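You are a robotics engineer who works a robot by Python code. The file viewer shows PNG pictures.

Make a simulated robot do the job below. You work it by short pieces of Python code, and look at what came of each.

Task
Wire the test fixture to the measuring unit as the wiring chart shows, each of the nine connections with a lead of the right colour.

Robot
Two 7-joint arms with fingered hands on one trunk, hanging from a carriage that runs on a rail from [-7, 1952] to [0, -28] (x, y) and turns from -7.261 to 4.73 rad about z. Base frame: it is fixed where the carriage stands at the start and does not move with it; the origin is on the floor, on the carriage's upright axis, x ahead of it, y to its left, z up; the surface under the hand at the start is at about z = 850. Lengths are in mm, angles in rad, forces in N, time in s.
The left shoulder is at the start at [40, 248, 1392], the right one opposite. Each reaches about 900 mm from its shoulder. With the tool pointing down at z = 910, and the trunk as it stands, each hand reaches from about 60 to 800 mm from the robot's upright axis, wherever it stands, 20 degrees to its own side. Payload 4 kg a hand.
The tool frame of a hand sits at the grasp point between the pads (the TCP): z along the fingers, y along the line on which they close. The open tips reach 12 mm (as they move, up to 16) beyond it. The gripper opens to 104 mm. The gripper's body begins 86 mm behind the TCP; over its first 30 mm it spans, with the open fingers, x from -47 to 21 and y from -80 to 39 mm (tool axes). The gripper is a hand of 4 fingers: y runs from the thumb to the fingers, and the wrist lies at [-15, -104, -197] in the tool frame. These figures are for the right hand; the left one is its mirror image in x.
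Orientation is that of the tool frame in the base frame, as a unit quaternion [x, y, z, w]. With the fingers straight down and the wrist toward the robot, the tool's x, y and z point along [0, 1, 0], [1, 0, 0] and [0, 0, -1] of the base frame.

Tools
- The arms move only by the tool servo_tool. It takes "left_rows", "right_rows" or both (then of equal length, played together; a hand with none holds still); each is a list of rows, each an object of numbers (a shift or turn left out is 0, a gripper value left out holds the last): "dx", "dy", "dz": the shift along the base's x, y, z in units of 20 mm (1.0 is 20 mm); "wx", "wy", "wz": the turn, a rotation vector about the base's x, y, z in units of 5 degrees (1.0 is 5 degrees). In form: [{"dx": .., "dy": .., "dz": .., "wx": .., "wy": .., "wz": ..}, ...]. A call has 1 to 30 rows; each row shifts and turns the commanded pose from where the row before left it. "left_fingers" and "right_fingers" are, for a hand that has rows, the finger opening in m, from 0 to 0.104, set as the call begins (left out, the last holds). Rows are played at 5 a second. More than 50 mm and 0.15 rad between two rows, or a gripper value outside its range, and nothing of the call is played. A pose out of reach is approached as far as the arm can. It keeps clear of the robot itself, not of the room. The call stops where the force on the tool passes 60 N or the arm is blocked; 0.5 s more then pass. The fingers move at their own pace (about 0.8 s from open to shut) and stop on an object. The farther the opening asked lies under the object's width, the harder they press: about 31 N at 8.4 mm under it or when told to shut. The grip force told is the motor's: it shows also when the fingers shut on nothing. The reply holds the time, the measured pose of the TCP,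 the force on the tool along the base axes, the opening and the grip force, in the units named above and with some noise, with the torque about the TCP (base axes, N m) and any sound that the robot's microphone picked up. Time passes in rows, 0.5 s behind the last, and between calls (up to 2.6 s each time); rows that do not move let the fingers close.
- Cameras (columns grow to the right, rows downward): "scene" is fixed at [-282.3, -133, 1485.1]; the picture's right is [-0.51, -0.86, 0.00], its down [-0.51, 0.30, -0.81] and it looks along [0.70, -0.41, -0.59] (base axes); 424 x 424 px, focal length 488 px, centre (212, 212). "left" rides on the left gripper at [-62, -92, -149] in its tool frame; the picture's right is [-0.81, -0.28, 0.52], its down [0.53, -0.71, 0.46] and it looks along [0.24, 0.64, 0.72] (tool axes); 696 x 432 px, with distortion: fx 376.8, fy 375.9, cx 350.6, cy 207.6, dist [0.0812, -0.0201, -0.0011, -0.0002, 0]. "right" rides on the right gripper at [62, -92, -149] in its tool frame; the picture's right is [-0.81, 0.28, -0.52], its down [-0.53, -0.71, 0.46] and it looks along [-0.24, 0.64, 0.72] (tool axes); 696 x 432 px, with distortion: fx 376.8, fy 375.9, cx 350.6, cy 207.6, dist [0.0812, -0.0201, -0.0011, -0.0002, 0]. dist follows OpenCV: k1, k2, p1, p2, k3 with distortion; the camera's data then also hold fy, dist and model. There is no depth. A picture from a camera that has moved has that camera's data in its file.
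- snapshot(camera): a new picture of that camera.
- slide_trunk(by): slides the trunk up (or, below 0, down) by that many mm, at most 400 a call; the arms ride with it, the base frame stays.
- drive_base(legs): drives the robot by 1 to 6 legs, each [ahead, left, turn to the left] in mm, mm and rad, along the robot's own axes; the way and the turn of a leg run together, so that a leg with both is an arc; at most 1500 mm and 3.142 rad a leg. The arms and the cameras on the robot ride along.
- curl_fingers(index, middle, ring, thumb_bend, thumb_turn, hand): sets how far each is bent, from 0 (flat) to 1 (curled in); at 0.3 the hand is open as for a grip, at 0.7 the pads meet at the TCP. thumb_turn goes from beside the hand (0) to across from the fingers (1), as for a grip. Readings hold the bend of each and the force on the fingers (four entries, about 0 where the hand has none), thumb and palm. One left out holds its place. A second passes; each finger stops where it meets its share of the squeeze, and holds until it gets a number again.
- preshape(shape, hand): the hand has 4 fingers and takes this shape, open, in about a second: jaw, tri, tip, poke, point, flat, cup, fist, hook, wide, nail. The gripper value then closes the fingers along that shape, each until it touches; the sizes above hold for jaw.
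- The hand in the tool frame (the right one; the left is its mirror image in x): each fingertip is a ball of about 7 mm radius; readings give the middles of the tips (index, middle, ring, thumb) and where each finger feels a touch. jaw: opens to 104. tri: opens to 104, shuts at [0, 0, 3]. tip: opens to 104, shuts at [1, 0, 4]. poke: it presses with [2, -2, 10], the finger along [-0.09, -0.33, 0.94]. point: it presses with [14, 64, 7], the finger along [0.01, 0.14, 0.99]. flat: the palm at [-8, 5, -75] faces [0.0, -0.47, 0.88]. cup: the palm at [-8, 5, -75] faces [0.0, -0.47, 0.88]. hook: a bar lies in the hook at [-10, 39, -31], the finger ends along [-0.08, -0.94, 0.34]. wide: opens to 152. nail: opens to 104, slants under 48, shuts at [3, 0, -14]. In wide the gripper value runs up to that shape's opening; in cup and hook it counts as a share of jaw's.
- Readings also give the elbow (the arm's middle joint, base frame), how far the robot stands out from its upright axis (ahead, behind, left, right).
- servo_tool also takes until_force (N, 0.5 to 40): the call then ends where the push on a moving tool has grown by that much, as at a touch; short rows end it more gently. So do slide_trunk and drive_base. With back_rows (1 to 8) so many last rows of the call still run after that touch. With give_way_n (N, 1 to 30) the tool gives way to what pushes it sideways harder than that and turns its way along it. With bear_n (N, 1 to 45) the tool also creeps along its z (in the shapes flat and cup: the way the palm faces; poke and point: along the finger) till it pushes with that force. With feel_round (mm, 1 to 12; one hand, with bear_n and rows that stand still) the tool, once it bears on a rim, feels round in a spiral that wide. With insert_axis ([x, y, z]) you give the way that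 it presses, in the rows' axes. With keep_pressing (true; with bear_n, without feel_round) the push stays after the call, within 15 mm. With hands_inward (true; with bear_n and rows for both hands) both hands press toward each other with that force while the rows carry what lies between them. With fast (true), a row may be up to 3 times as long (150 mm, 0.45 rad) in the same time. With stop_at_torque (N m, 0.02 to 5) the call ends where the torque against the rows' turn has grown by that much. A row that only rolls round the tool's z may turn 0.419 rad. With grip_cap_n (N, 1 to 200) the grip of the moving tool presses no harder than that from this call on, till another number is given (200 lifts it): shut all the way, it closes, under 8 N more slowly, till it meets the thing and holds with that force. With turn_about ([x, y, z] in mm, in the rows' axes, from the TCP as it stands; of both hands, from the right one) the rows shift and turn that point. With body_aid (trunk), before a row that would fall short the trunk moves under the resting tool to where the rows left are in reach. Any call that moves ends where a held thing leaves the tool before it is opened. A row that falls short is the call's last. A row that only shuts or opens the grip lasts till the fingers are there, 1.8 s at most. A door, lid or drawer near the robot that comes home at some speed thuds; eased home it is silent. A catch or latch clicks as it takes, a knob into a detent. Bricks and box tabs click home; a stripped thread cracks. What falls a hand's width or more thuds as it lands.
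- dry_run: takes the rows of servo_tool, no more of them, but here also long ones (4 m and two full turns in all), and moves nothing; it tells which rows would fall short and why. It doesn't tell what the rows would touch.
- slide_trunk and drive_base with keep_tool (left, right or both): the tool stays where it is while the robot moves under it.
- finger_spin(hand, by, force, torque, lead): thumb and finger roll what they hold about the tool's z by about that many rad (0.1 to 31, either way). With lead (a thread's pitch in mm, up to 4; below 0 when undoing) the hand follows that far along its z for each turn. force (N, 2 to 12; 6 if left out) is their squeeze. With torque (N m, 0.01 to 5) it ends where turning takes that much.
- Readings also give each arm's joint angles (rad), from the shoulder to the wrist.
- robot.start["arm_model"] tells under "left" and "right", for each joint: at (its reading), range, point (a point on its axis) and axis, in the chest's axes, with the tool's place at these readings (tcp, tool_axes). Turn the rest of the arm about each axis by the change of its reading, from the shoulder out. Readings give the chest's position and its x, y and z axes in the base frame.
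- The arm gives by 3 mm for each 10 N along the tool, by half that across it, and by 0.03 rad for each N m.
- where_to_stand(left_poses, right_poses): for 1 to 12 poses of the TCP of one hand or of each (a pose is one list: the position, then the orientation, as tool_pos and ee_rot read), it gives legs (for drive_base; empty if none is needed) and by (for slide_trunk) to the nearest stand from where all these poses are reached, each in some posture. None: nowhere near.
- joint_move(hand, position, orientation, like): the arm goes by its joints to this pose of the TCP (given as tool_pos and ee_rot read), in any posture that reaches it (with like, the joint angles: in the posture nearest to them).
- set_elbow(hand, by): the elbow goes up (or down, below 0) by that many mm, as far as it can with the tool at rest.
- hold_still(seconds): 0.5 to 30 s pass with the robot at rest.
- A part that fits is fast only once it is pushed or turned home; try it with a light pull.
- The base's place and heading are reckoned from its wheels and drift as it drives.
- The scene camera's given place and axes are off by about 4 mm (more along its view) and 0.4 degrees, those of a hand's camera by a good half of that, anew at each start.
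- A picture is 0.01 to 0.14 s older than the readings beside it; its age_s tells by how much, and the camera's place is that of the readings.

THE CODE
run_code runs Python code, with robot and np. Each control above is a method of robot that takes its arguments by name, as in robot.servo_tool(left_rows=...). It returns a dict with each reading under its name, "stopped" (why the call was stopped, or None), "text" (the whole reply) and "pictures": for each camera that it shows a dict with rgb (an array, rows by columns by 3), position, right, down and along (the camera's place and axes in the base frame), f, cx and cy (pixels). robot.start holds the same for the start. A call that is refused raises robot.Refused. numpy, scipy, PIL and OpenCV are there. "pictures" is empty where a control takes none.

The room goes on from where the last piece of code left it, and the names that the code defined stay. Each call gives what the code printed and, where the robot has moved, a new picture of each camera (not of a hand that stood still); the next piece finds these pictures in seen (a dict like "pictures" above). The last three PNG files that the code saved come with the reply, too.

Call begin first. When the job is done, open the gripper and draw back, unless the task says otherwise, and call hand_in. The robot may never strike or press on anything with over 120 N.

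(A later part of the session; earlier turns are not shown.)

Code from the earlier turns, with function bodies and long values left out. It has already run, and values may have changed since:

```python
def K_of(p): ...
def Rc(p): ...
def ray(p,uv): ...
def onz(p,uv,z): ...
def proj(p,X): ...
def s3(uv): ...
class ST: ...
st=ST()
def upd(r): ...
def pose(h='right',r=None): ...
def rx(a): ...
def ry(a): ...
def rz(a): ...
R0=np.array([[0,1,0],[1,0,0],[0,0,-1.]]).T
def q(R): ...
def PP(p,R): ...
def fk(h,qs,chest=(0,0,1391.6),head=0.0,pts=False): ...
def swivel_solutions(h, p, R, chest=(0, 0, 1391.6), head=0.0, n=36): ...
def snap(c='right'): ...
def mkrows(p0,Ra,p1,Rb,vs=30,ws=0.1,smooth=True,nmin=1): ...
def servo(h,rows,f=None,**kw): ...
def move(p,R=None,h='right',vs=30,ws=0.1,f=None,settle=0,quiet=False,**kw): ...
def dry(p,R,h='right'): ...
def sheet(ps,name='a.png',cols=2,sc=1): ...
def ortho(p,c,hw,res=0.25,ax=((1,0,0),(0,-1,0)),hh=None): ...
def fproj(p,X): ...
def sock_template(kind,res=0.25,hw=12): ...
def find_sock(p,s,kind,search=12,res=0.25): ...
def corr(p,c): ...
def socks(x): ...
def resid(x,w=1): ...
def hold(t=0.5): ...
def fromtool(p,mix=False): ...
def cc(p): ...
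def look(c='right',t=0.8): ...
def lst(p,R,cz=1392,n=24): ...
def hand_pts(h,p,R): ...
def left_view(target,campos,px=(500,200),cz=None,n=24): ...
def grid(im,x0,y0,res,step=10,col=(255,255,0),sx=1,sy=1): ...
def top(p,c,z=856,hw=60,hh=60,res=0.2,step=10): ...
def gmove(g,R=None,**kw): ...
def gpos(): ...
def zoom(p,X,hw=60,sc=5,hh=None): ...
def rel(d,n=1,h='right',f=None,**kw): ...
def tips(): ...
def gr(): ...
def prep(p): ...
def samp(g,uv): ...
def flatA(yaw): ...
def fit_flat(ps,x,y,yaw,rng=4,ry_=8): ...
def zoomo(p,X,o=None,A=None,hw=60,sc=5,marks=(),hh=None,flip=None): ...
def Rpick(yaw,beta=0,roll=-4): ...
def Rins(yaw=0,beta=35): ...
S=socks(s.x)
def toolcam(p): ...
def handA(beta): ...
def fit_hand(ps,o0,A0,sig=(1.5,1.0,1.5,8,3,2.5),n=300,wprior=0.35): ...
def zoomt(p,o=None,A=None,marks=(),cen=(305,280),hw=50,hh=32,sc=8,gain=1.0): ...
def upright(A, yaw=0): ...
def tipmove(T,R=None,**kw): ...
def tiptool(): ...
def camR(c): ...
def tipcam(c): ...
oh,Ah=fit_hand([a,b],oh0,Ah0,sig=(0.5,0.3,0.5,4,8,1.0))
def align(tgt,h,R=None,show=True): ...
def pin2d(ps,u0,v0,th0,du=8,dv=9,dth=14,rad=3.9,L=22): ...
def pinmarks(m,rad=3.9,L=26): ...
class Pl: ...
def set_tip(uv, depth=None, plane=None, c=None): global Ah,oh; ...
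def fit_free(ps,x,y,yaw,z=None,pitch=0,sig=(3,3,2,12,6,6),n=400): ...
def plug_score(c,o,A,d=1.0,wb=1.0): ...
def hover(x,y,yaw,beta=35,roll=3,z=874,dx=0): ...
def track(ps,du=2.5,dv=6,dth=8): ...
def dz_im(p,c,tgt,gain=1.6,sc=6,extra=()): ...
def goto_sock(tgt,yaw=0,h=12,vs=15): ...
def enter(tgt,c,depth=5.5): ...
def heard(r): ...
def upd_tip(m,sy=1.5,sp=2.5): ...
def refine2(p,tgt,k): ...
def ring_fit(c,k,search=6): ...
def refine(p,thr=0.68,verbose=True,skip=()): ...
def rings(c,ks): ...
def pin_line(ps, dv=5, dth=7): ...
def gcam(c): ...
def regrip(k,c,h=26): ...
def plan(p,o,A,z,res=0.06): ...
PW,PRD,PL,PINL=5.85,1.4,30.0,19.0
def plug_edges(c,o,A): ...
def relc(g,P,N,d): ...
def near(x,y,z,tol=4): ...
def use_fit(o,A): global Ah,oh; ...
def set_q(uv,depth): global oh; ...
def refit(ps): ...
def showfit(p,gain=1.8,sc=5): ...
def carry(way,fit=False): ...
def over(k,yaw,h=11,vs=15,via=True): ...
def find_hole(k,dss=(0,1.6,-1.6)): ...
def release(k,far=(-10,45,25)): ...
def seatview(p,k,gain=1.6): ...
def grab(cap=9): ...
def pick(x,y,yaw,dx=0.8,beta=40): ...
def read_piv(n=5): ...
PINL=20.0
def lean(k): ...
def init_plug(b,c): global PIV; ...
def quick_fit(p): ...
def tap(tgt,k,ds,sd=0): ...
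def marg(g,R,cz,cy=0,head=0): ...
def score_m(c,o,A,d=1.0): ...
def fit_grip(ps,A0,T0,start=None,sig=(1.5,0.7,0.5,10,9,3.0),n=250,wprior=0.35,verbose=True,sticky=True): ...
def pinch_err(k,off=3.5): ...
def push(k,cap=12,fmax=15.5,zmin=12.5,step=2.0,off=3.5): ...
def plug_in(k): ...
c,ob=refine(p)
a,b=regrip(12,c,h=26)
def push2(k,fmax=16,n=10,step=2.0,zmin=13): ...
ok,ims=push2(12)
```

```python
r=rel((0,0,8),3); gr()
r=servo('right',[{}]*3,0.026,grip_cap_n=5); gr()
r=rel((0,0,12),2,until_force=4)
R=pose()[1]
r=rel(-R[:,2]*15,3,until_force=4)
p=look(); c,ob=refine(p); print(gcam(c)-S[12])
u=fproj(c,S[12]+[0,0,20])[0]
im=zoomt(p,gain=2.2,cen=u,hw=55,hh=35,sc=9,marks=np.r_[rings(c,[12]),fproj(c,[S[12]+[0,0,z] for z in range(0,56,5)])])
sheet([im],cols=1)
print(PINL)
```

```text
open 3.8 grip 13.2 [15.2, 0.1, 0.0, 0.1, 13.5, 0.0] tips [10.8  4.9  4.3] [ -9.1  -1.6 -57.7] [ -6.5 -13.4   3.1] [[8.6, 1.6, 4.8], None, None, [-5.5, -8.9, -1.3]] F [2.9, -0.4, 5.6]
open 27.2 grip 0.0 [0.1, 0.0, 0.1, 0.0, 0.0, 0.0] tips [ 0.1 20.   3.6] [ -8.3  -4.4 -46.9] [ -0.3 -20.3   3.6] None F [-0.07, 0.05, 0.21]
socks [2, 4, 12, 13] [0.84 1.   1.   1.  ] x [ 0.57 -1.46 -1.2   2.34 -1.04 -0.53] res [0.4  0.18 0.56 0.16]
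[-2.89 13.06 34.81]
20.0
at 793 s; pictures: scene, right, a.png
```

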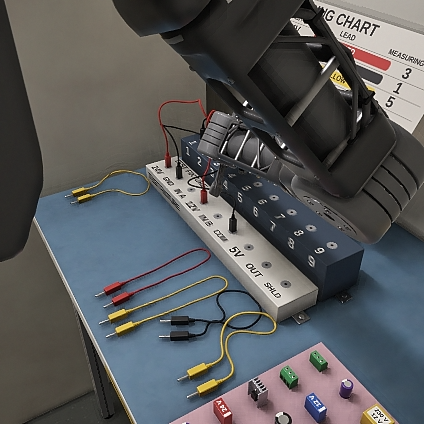

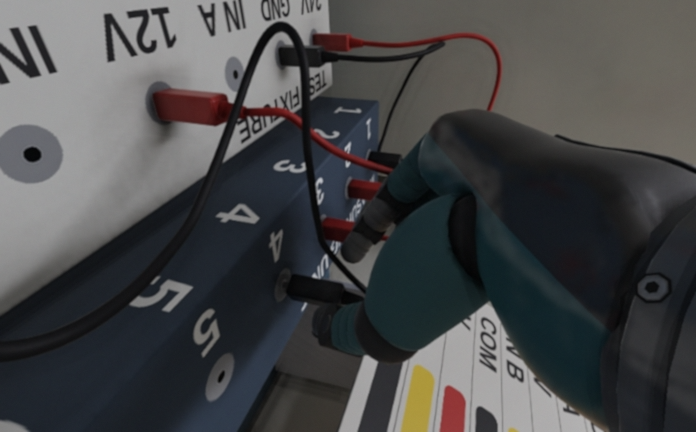

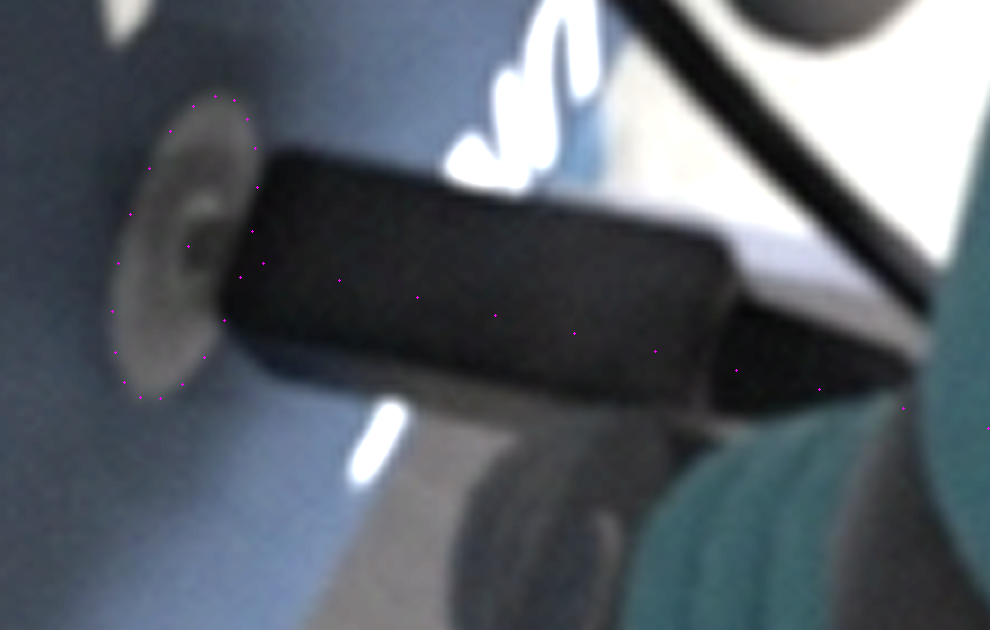

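```python
print(PW,PL,PRD)
def regrip2(k,c,h=40,cap=5):
    T=S[k]+[0,0,h]; R=pose()[1]; back=-R[:,2]*[1,1,0]; back/=np.linalg.norm(back)
    rel(T+back*10-gcam(c),3,until_force=4)
    p=look(); c,ob=refine(p,verbose=False); e=gcam(c)-T; print(' regrip off',e,[o[0] for o in ob])
    rel(-e,4,until_force=4); p=look(); c,ob=refine(p,verbose=False); e=gcam(c)-T; print(' regrip off',e,st.r['right_mean force'])
    if np.linalg.norm(e)>1.5: rel(-e,2)
    r=servo('right',[{}]*8,0.0,grip_cap_n=cap); gr(); p2=snap()
    return p,p2
a,b=regrip2(12,c,h=39)
sheet([zoomt(a,gain=2,cen=(315,278),sc=6),zoomt(b,gain=2,cen=(315,278),sc=6)])
print(pinch_err(12,0)[0])
```

```text
5.85 30.0 1.4
 regrip off [-2.25  9.82  0.63] [2, 12, 13]
 regrip off [-0.69  0.5   0.07] [-0.04, 0.13, -0.17]
open 1.9 grip 5.1 [0.3, 0.0, 0.1, 0.0, 5.7, 0.0] tips [1.4 9.3 4.6] [ -8.7  -3.3 -56.3] [ -0.5 -11.5   3. ] [None, None, None, [0.4, -6.1, 4.7]] F [1.0, 0.77, 1.83]
[-1.2   1.87 40.5 ]
at 799 s; pictures: scene, right, a.png
```

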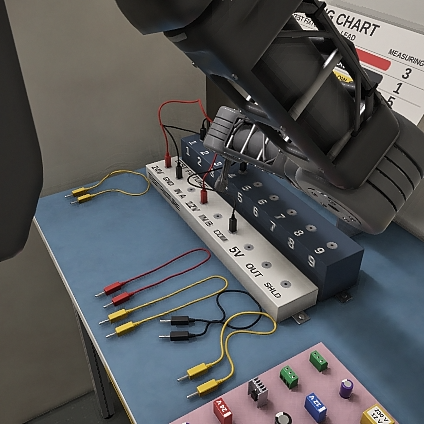

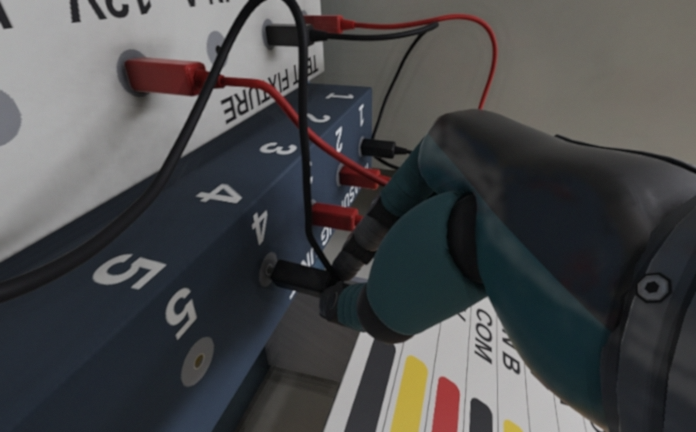

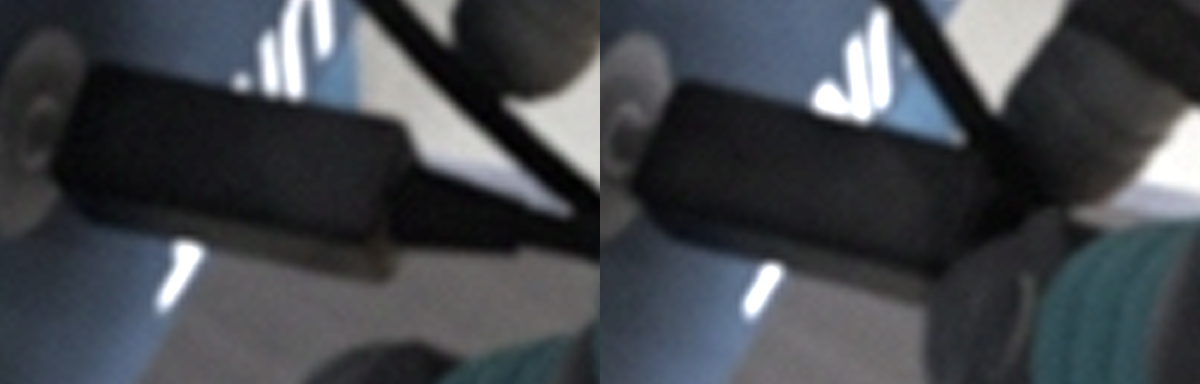

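```python
def push3(k,fmax=16,n=10,step=2.0,zmin=22,cap=None):
    ims=[];ok=False;log=[]
    F=np.array(st.r.get('right_mean force',[0,0,0]))
    for i in range(n):
        d=np.clip(F[:2]*0.2,-0.6,0.6)
        kw=dict(grip_cap_n=cap) if (cap and i==0) else {}
        r=servo('right',[dict(dx=d[0]/40,dy=d[1]/40,dz=-step/40)]*2+[{}]*3,0.0 if kw else None,**kw); F=np.array(r.get('right_mean force',r['right_wrist_force'])); T=np.array(r['right_fingertips']); h=heard(r)
        e,p,nn=pinch_err(k,0); log.append('\n(%.0f,%.0f,%.0f): F %s tips %s %s ff %s'%(*e,F,T[0],T[3],np.array(r['right_finger forces'])[[0,4]])+(str(h) if h else ''))
        if i%2==1: ims.append(zoomt(p,gain=1.8,cen=(315,278),sc=4))
        if any('snap' in x for x in h): ok=True; break
        if F[2]>fmax or e[2]<zmin or r['stopped']: break
    if ok:
        for j in range(3):
            r=servo('right',[dict(dz=-1.5/40)]*2+[{}]*3); F=r['right_mean force']; log.append('seat %.1f'%F[2]+(str(heard(r)) if heard(r) else ''))
            if F[2]>11: break
    ims.append(zoomt(snap(),gain=1.8,cen=(315,278),sc=4)); print('push3',ok,' '.join(log)); gr()
    return ok,ims
ok,ims=push3(12,n=7,cap=7); sheet(ims,cols=3)
```

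```text
push3 True 
(-1,2,40): F [0.94 1.64 5.64] tips [0.2 8.  6.1] [ -0.5 -11.5   3. ] ff [0.6 8. ] 
(0,2,39): F [0.38 1.94 8.04] tips [0.2 8.  6.1] [ -1.  -10.8   1.9] ff [1.4 8.2] 
(0,3,38): F [0.3  1.94 8.79] tips [0.2 8.  6.1] [ -1.  -10.8   1.9] ff [5.9 9. ] 
(1,3,37): F [-0.78  2.16 12.06] tips [0.2 8.  6.1] [ -3.1 -11.2   3. ] ff [ 6.3 10.4] 
(1,3,35): F [-1.12  3.05 12.17] tips [0.2 8.  6.1] [ -5.1 -11.    3.4] ff [ 6.3 12. ] 
(0,4,33): F [-1.53  3.03 12.66] tips [0.2 8.  6.1] [ -6.  -10.6   2.8] ff [ 7.4 13.4] 
(-0,5,30): F [-0.24  2.51 10.18] tips [0.2 8.  6.1] [ -6.2 -11.1   3.3] ff [ 8.3 11.5]['heard: snap'] seat 11.0
open 0.6 grip 7.6 [8.4, 0.0, 0.0, 0.0, 12.2, 0.0] tips [0.2 8.  6.1] [ -8.3  -2.4 -58.8] [ -6.2 -11.1   3.3] [[0.1, 3.2, 7.3], None, None, [-5.1, -7.2, 4.1]] F [-0.3, 2.46, 11.02]
at 808 s; pictures: scene, right, a.png
```

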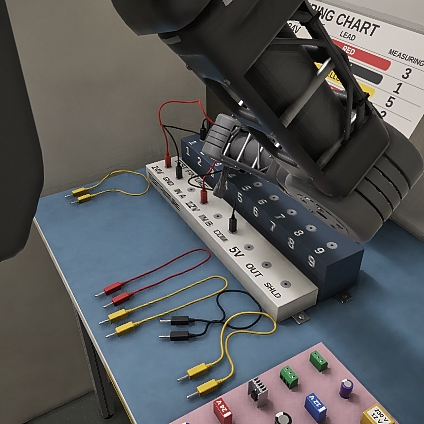

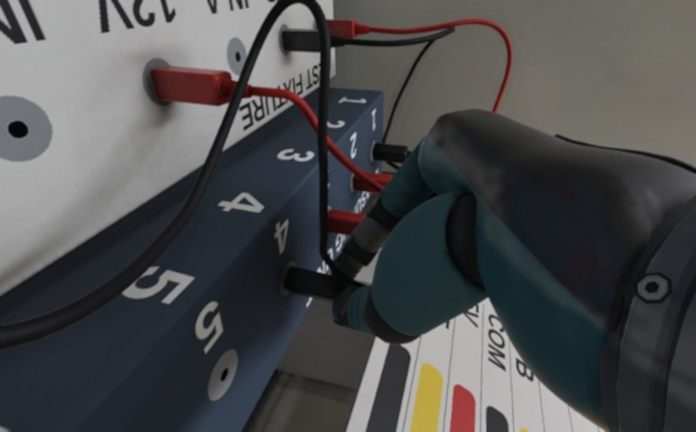

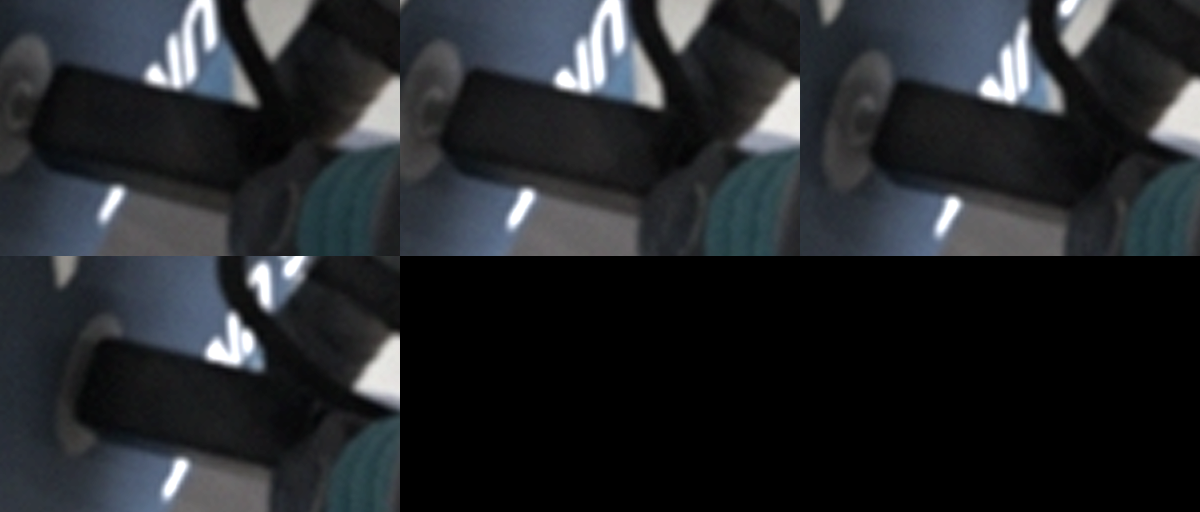

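```python
r=rel((0,0,4),2)
p=release(12,far=(0,60,15))
a=seatview(p,12)
r=rel((0,70,10),5,until_force=4); p=look(); print(gpos())
l=snap('left')
sheet([a,l['rgb'][::-1,::-1]])
```

```text
[ 431.9  -480.07 1012.68]
at 821 s; pictures: scene, right, a.png
```

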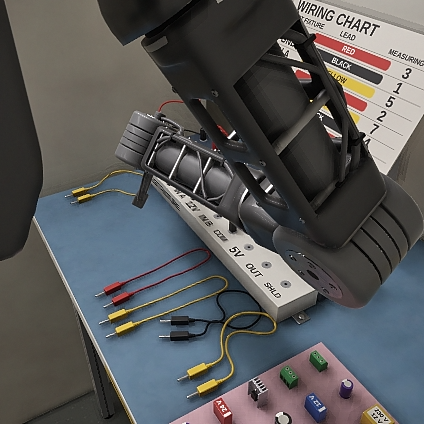

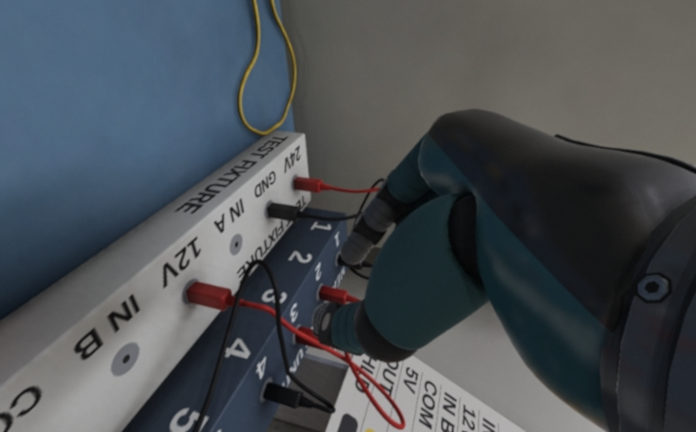

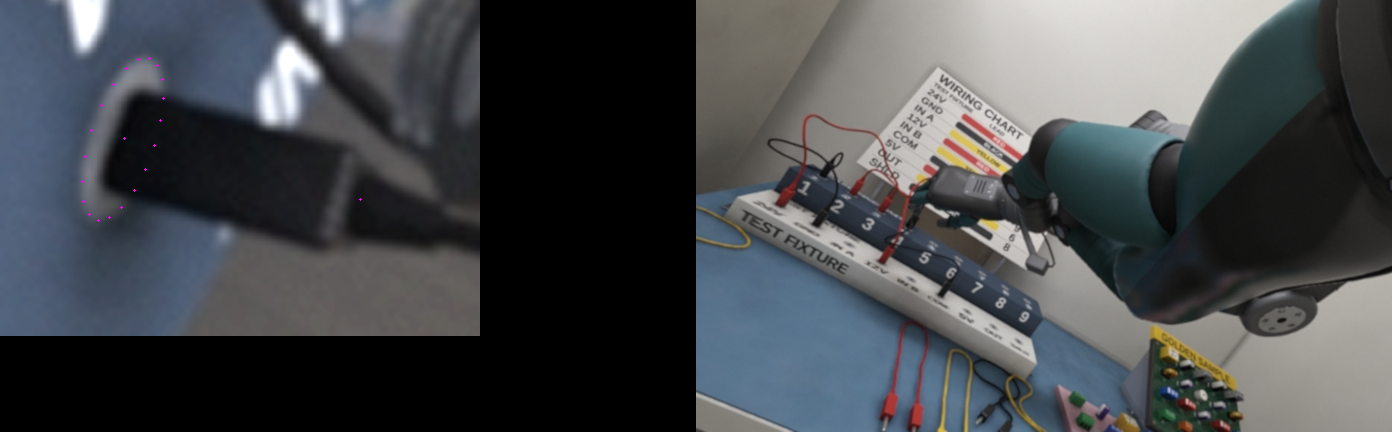

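```python
print(st.r['chest_position'] if 'chest_position' in st.r else [k for k in st.r.keys()])
for cz in (1250,1300,1350,1400,1480):
    print(cz,[round(marg(g,R,cz),2) for g,R in [((646,-360,860),Rpick(4,40,3)),((678,-358,860),Rpick(3,40,3)),((631,-377,935),Rpick(0,10,0)),((620,-400,940),rx(-25)@R0),((508,-475,960),Rins(0,40)),((508,-540,925),Rins(0,40)),((397,-635,970),Rins(15,40))]])
```

```text
['stopped', 'text', 'clock', 'left_tool_pos', 'left_ee_rot', 'left_wrist_force', 'left_mean force', 'left_ft_torque', 'left_opening', 'left_finger_force', 'left_shape', 'left_bend', 'left_finger forces', 'left_fingertips', 'left_joint angles', 'left_elbow', 'right_tool_pos', 'right_ee_rot', 'right_wrist_force', 'right_mean force', 'right_ft_torque', 'right_opening', 'right_finger_force', 'right_shape', 'right_bend', 'right_finger forces', 'right_fingertips', 'right_joint angles', 'right_elbow', 'trunk travel left (down, up)', 'robot x, y, heading', 'stands out', 'chest position', 'chest axes', 'pictures']
1250 [np.float64(0.93), np.float64(0.72), np.float64(0.99), np.float64(0.76), np.float64(0.46), np.float64(0.58), np.float64(0.38)]
1300 [np.float64(0.74), np.float64(0.44), np.float64(1.06), np.float64(0.83), np.float64(0.54), np.float64(0.67), np.float64(0.46)]
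1350 [np.float64(0.41), -1, np.float64(1.15), np.float64(0.9), np.float64(0.64), np.float64(0.79), np.float64(0.55)]
1400 [-1, -1, np.float64(1.21), np.float64(0.99), np.float64(0.76), np.float64(0.92), np.float64(0.67)]
1480 [-1, -1, np.float64(0.93), np.float64(1.05), np.float64(0.97), np.float64(1.1), np.float64(0.73)]
at 821 s; pictures: none, as the robot has not moved
```

```python
r=gmove((470,-410,1020),rx(-30)@R0,quiet=True,until_force=5)
r=gmove((560,-380,1020),Rpick(0,0,0),quiet=True)
cz=st.r['chest position'][2]; print(cz)
r=upd(robot.slide_trunk(by=float(1300-cz),keep_tool='right')); print(r['stopped'],r['chest position'],gpos(),r['left_tool_pos'])
x,y,yaw=646.3,-341.9,3.8
gmove((x-15,y-35,935),Rpick(0,10,0),f=0.019,quiet=True); a=look(); v,o,A,sc=fit_flat([a],x,y,yaw,rng=8,ry_=15); print(v,sc)
sheet([zoomo(a,o,o,A,hw=60,hh=40,sc=5),top(a,(650,-400),hw=80,hh=110,res=0.4)])
```

```text
1483.5
None [-0.0, 1.5, 1301.3] [ 558.11 -380.   1019.9 ] [401.4, -83.0, 980.5]
[ 645.4  -342.05    3.95] 28.07272288981709
at 832 s; pictures: scene, right, left, a.png
```

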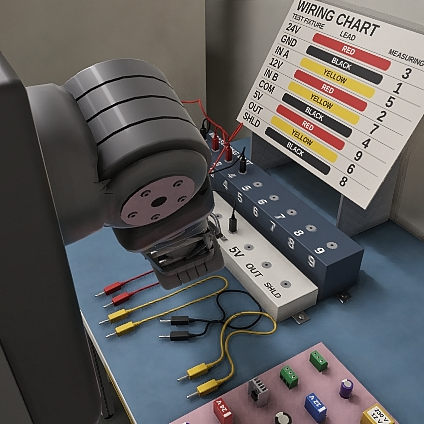

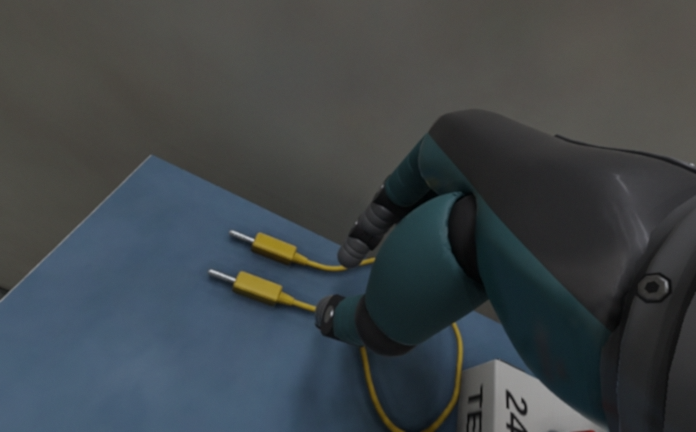

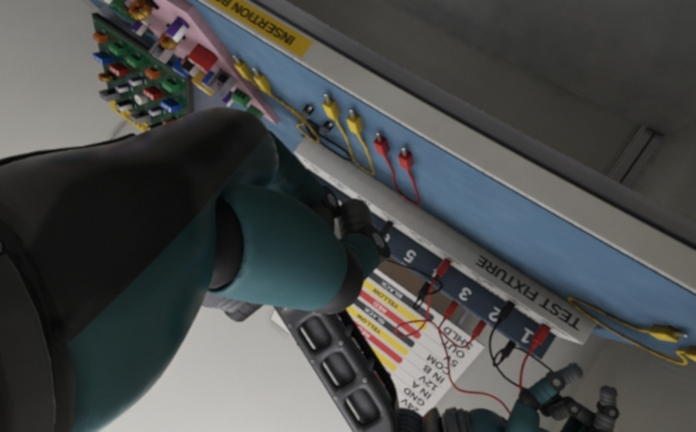

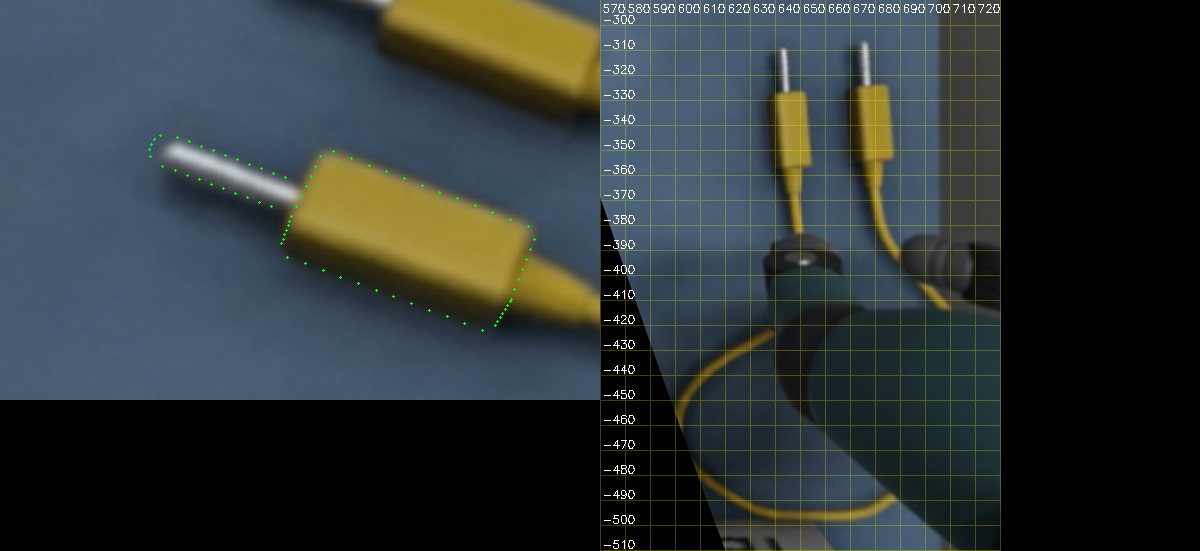

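```python
ok,ims=pick(*v,dx=0.8); print(ok); sheet(ims)
```

```text
plug [ 645.82 -341.64    5.02] score 21.8 shift [ -1.82   1.83 -18.8 ] gpos [ 647.7  -345.44  874.11] gcam [ 648.64 -345.69  874.3 ]
open 18.0 grip 0.1 [4.6, 0.0, 0.1, 0.0, 0.0, 0.1] tips [ 0.  15.   4.4] [ -8.6  -3.5 -47. ] [  0.2 -17.5   2.7] [[-4.3, 19.0, 6.6], None, None, None] F [-2.11, 0.02, 3.22]
down [ 646.04 -344.85  859.71] drift [ 0.16 -1.23]
shut [ 648.56 -344.04  859.91] [8.6, 0.1, 0.1, 0.0, 4.6, 0.0]
open 8.4 grip 4.1 [4.2, 0.0, 0.0, 0.0, 4.5, 0.0] tips [ 1.1 11.   3.7] [ -8.2  -3.6 -54.1] [  1.5 -12.1   3. ] [[1.5, 6.1, 4.3], None, None, [0.8, -5.8, 2.7]] F [-0.12, 0.17, -0.02]
fit [-28.7 -28.7 -28.7 -28.7] [ 0.02  0.46 -0.01  0.99 -0.4  -2.62] depth 206.0 [275.64 276.82] beta 40.3 yaw -2.5
pinch 18.3 from the front [ 0.3  -0.86  3.5 ]
fit [-25.  -24.5 -24.6 -24.2] [ 1.    0.56 -0.29  0.53 -4.16  1.49] depth 209.2 [277.7  274.66] beta 44.1 yaw 1.6
True
at 846 s; pictures: scene, right, a.png
```

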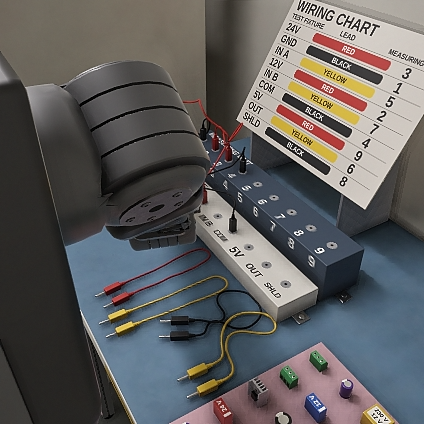

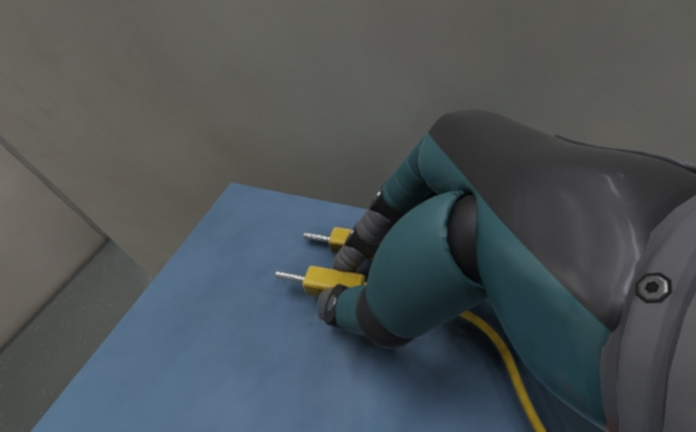

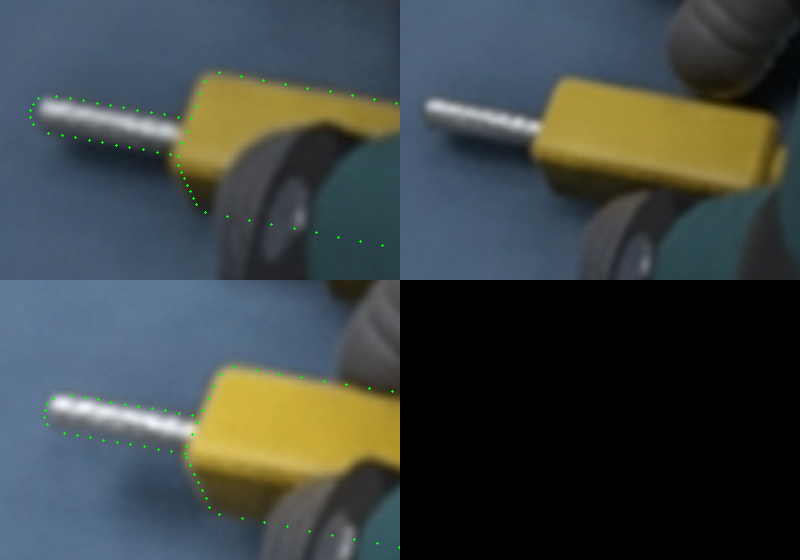

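```python
p=carry([((640,-370,905),rz(2)@rx(10)@R0),((570,-400,945),rx(-25)@R0),((508,-470,965),Rins(0,40))])
c,ob=refine(p)
sheet([showfit(p,1.2),zoomt(p,gain=1.4,cen=fproj(c,S[2]+[0,0,20])[0],hw=110,hh=80,sc=3,marks=np.r_[rings(c,[2]),fproj(c,[S[2]+[0,0,z] for z in range(0,66,5)])])])
```

```text
open 8.3 grip 4.2 [4.3, 0.0, 0.0, 0.1, 4.2, 0.0] tips [ 1.1 11.   3.7] [ -8.2  -3.6 -54.1] [  1.5 -12.1   3. ] [[0.8, 5.9, 3.9], None, None, [1.0, -6.4, 2.6]] F [0.23, -0.24, -0.13]
fit [-28.4 -28.9 -28.5 -28.8] [ 1.58  0.03  0.03  3.85 -2.13  2.27] depth 208.8 [275.95 273.38] beta 42.1 yaw 2.4
socks [2] [1.] x [ 0.21  0.67 -0.14 -1.3   0.32 -0.43] res [0.03]
at 854 s; pictures: scene, right, a.png
```

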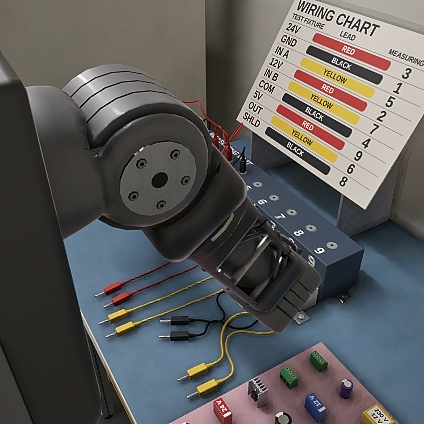

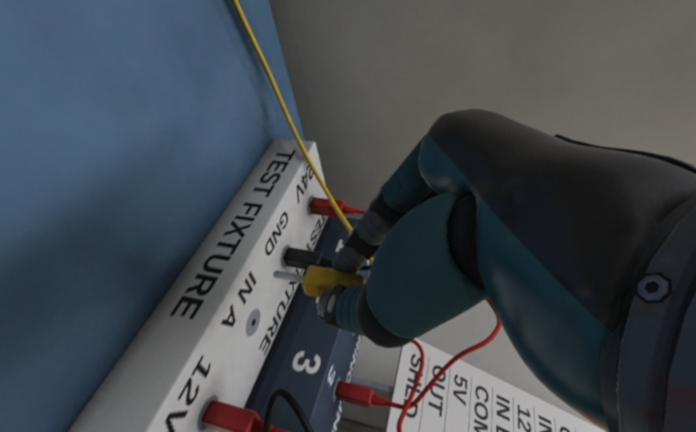

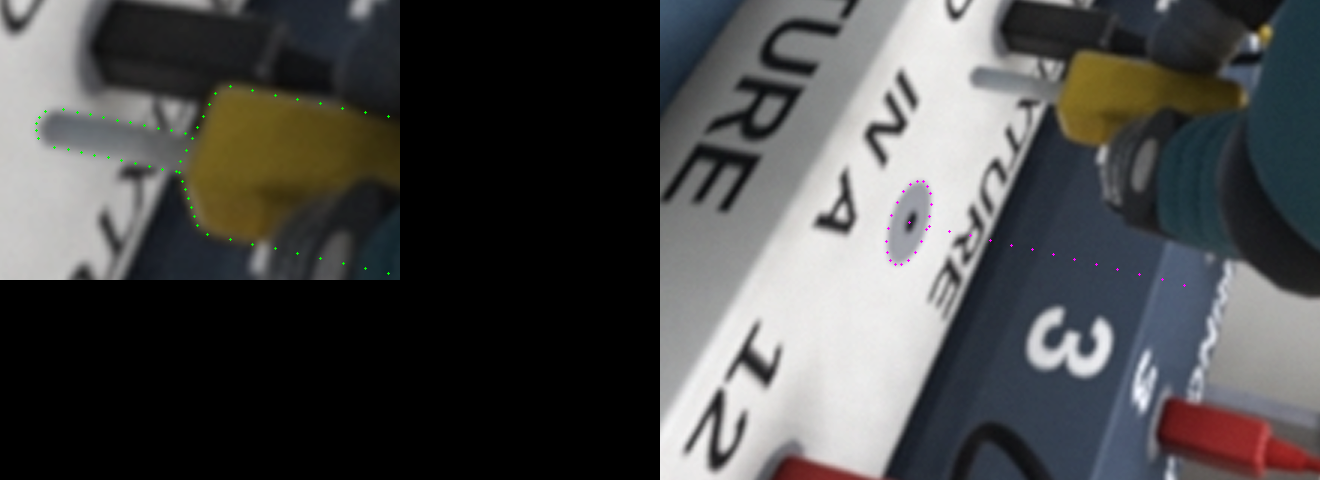

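```python
p,c=over(2,0)
ok,ims=plug_in(2); print(ok); sheet([showfit(p,1.2)]+ims,cols=3)
```

```text
open 8.3 grip 3.6 [4.4, 0.1, 0.0, 0.0, 4.4, 0.1] tips [ 1.2 10.1  4.3] [ -8.2  -3.6 -54.1] [  1.5 -12.1   3. ] [[1.5, 6.7, 3.9], None, None, [0.9, -6.4, 2.4]] F [-0.02, 0.21, 0.0]
socks [2] [1.] x [ 0.17  0.6  -0.05 -0.87  0.23 -0.26] res [0.03]
fit [-25.3 -25.9 -25.3 -24.6] [ 1.51  0.15  0.21  0.85 -3.22  1.96] depth 209.3 [276.62 274.53] beta 43.2 yaw 2.1
tip-target [ 1.33 -2.11 11.66] tilt 0.9
   e along 2.5 side -0.0 z 11.6 pin [276.53 274.87   9.81] 27 [2]
   e along -0.7 side 0.8 z 3.4 pin [276.54 274.87   9.8 ] 20 [2]
   e along 0.9 side -0.3 z 3.0 pin [276.97 275.48   9.53] 20 [2]
   e along 0.9 side -0.4 z 3.0 pin [276.99 275.48   9.57] 20 [2]
STOPPED: stopped in row 10 (right hand): the force on the tool changed by as much as was asked; the commanded pose now lies on the row's line, as far along as the tool got
 tap ds 0.0 -> along -0.7 side 0.3 z -2.5 [0.08, 0.5, 1.31]
   e along -2.1 side -0.6 z 1.9 pin [276.67 276.53   8.28] 22 [2]
   e along 0.9 side -0.1 z 3.6 pin [276.67 276.55   8.26] 24 [2]
STOPPED: stopped in row 10 (right hand): the force on the tool changed by as much as was asked; the commanded pose now lies on the row's line, as far along as the tool got
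 tap ds 1.6 -> along 1.5 side -0.4 z -3.2 [0.05, 0.2, 1.43]
   e along 2.3 side -0.2 z 1.6 pin [276.2  276.41   8.79] 20 [2]
   e along 0.2 side -0.1 z 3.5 pin [276.64 277.11   8.3 ] 21 [2]
STOPPED: stopped in row 10 (right hand): the force on the tool changed by as much as was asked; the commanded pose now lies on the row's line, as far along as the tool got
 tap ds -1.6 -> along -1.6 side 0.1 z -3.1 [0.37, 0.11, 0.12]
False
at 881 s; pictures: scene, right, a.png
```

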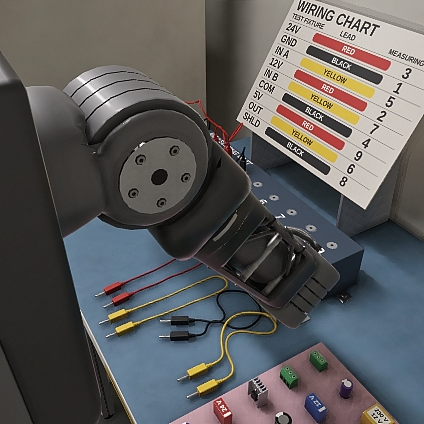

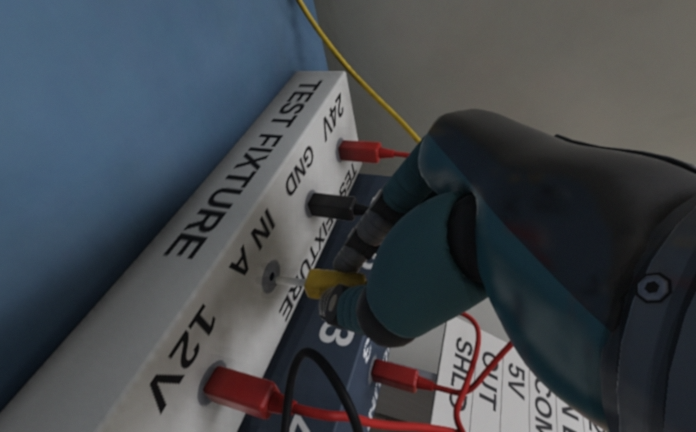

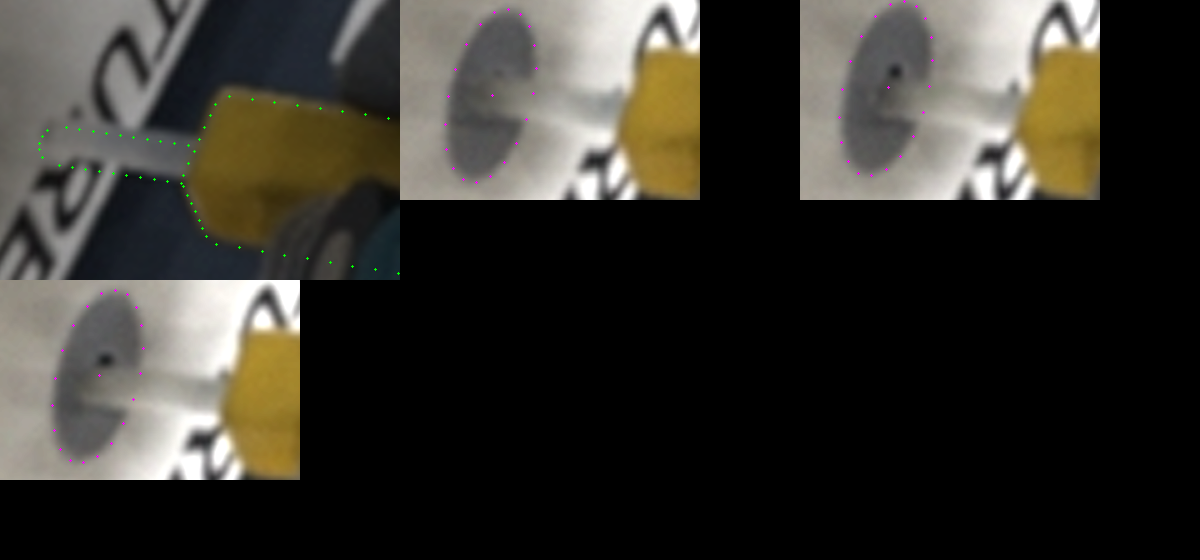

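```python
p=look(); c,ob=refine(p); gr(); 
o,A,x=fit_grip([p],Pl.A0,Pl.T0,start=Pl.x)
sheet([zoomt(p,o,A,gain=1.6,cen=(295,279),hw=35,hh=22,sc=14,marks=rings(c,[2]))],cols=1)
```

```text
socks [2] [1.] x [ 0.16 -0.62  0.14  0.93  0.28  0.14] res [0.03]
open 7.4 grip 3.7 [4.1, 0.0, 0.0, 0.0, 4.2, 0.1] tips [ 1.2 10.1  3.9] [ -7.9  -3.2 -55.3] [  0.  -12.    2.7] [[0.2, 6.4, 3.9], None, None, [-0.7, -5.9, 3.2]] F [0.13, 0.07, -0.49]
fit [-21.1 -21.1 -21.7 -21.1] [-0.29 -0.05 -0.14  4.62 -1.36 -3.45] depth 205.7 [275.77 279.07] beta 41.3 yaw -3.3
at 882 s; pictures: scene, a.png
```

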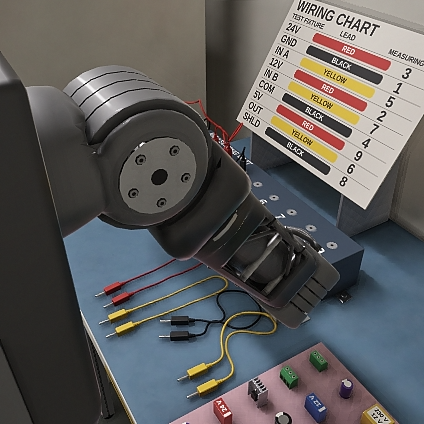

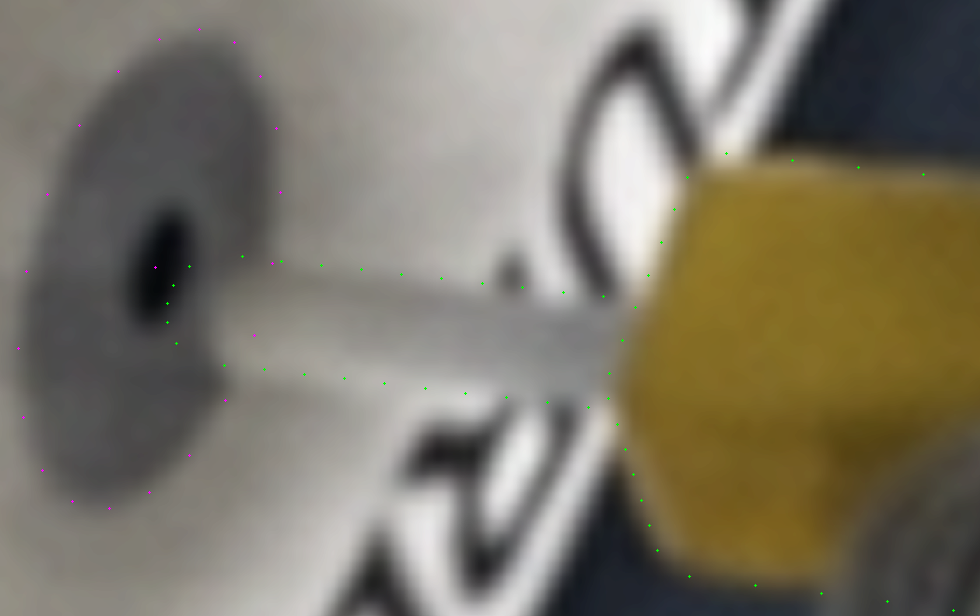

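```python
quick_fit_old=quick_fit
def quick_fit(p):
    o,A,Pl.x=fit_grip([p],Pl.A0,Pl.T0,start=Pl.x,sig=(1.5,0.7,0.5,10,9,3.0),n=120,wprior=0.25,verbose=False); use_fit(o,A)
    return Pl.x,score_m(toolcam(p),o,A)
use_fit(o,A); Pl.x=x
r=rel((0,0,6),2)
p,c=over(2,0,h=9,via=False)
sheet([zoomt(p,*Pl.fit,gain=1.6,cen=(295,279),hw=40,hh=26,sc=12,marks=rings(c,[2]))],cols=1)
```

```text
open 6.5 grip 4.2 [4.0, 0.0, 0.0, 0.0, 4.1, 0.1] tips [ 1.2 10.1  3.9] [ -7.9  -3.2 -55.3] [  0.  -11.7   3.3] [[1.2, 5.4, 4.4], None, None, [1.3, -6.4, 2.6]] F [-0.32, -0.13, 0.19]
socks [2] [1.] x [ 0.28 -0.23  0.11  0.36  0.44  0.01] res [0.01]
fit [-25.1 -24.9 -25.3 -25.2] [ 0.78  0.19 -0.22 -0.94 -3.41 -1.77] depth 207.7 [275.76 278.13] beta 43.3 yaw -1.7
tip-target [ 1.78 -2.63  7.73] tilt 3.1
at 885 s; pictures: scene, right, a.png
```

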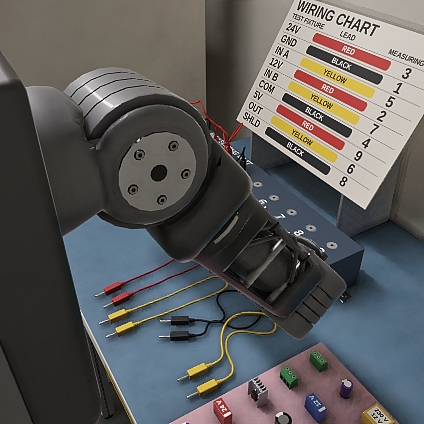

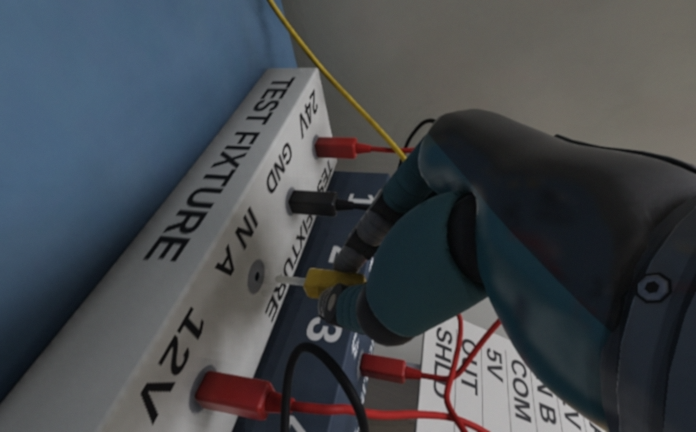

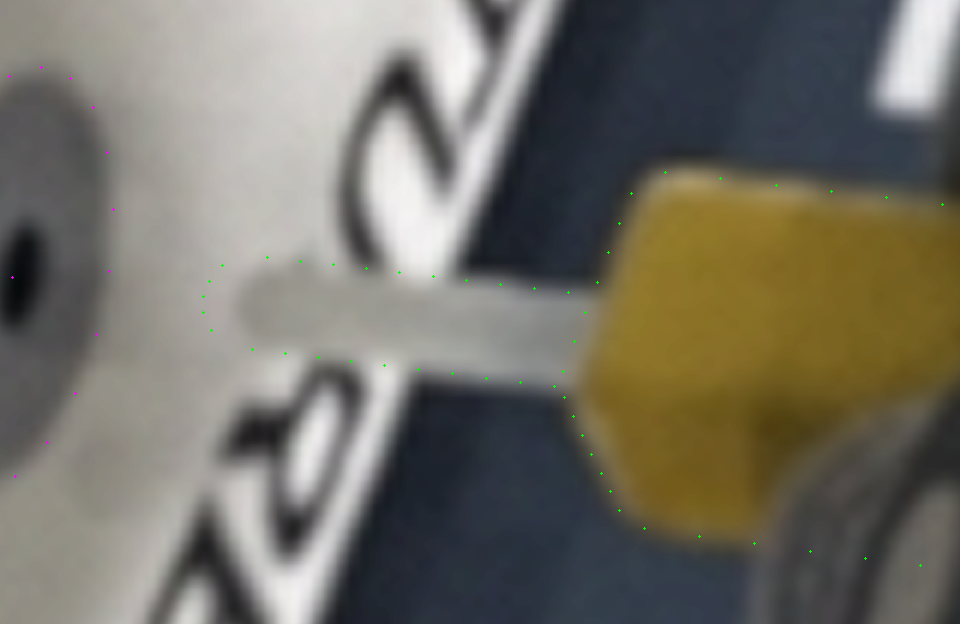

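```python
r=rel((0,0,16),3)
p=look(t=1.0); c,ob=refine(p)
o,A,x=fit_grip([p],Pl.A0,Pl.T0,start=Pl.x,sig=(1.5,0.7,0.5,10,9,3.0),sticky=False,wprior=0.15)
sheet([zoomt(p,o,A,gain=1.6,cen=(300,281),hw=40,hh=26,sc=12,marks=rings(c,[2]))],cols=1)
```

```text
socks [2] [1.] x [ 0.64  0.22  0.16 -0.29  0.99 -0.26] res [0.03]
fit [-36.6 -36.  -36.6 -34.6] [ 1.06  0.11 -0.2   1.66 -5.56 -0.47] depth 209.2 [276.97 278.42] beta 45.5 yaw -0.4
at 887 s; pictures: scene, right, a.png
```

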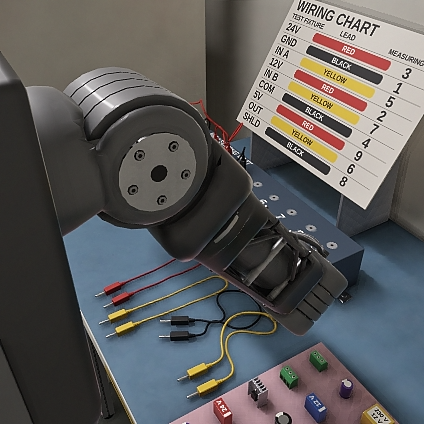

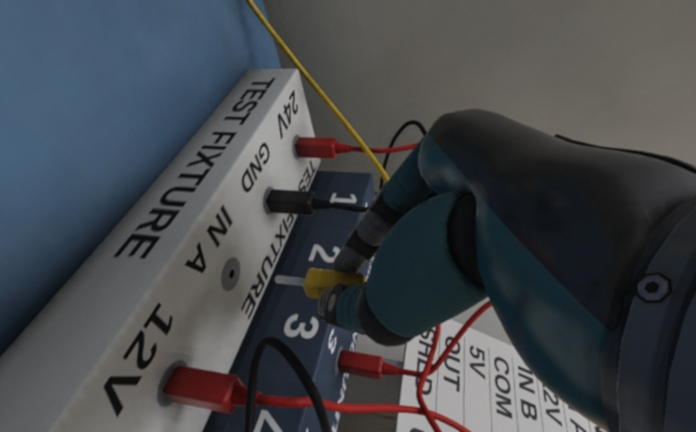

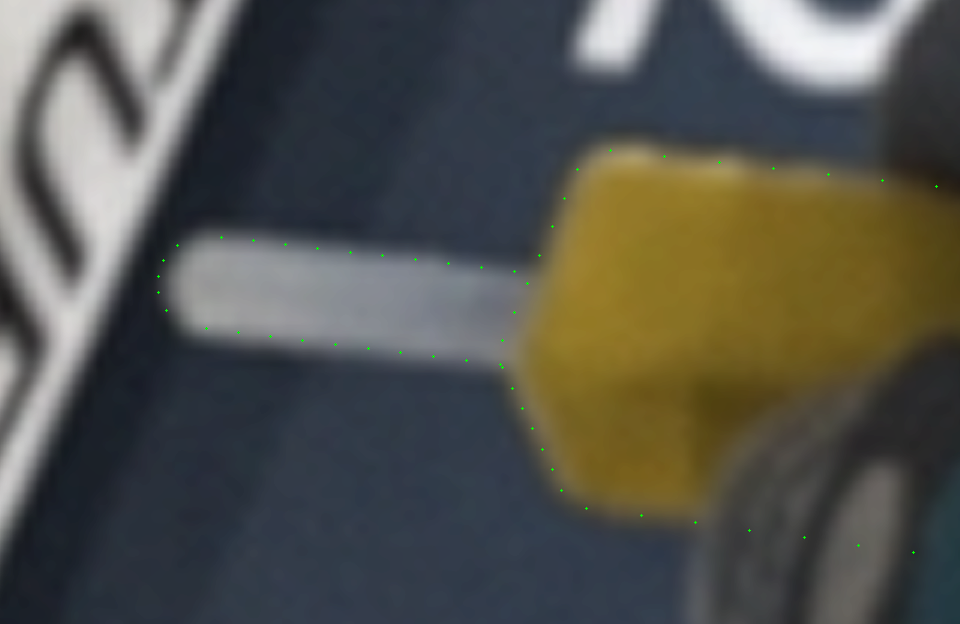

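```python
def goodfit(p):
    o,A,Pl.x=fit_grip([p],Pl.A0,Pl.T0,start=Pl.x,sig=(1.5,0.7,0.5,10,9,3.0),sticky=False,wprior=0.15); use_fit(o,A)
def tapf(k,ds,sd=0):
    tgt=S[k]
    for i in range(5):
        p=look(t=0.6); c,ob=refine(p,verbose=False)
        rh=ray(c,[Pl.m[:2]])[0]; rh[2]=0; rh/=np.linalg.norm(rh); lat=np.array([-rh[1],rh[0],0])
        e=tipcam(c)-tgt-ds*rh-sd*lat; print('   e along %.1f side %.1f z %.1f'%(e@rh,e@lat,e[2]),[o[0] for o in ob])
        if (abs(e@rh)<0.9 and abs(e@lat)<0.6 and e[2]<5) or i==4: break
        rel(np.array([0,0,3])-e*(1 if i<2 else 0.8),2 if e[2]<6 else 4)
    im0=zoomt(p,*Pl.fit,gain=1.8,cen=(290,Pl.m[1]+2),hw=30,hh=20,sc=5,marks=rings(c,[k]))
    z=e[2]+5.5; n=9; d=np.array([-e[0],-e[1],0])
    r=servo('right',[dict(dx=d[0]/20,dy=d[1]/20)]+[dict(dz=-z/n/20)]*n,until_force=1.8)
    p3=look(t=0.6); c3,ob=refine(p3,verbose=False); e=tipcam(c3)-tgt; F=st.r['right_mean force']
    print(' tap ds %.1f -> along %.1f side %.1f z %.1f'%(ds,e@rh,e@lat,e[2]),F); Pl.e=e
    im=zoomt(p3,gain=1.8,cen=(290,Pl.m[1]+2),hw=30,hh=20,sc=5,marks=rings(c3,[k]))
    return e[2]<-3.6,[im0,im]
use_fit(o,A); Pl.x=x
r=tipmove(S[2]+[0,0,12],upright(Ah,0),vs=6,ws=0.04,quiet=True,until_force=4)
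ok,ims=tapf(2,0.5); print(ok); sheet(ims,sc=1.6)
```

```text
e along 1.0 side 1.0 z 12.3 [2]
   e along 1.1 side 0.5 z 3.4 [2]
   e along 0.5 side 0.1 z 2.1 [2]
 tap ds 0.5 -> along 0.7 side 0.1 z -3.4 [0.42, 0.26, 1.53]
False
at 895 s; pictures: scene, right, a.png
```

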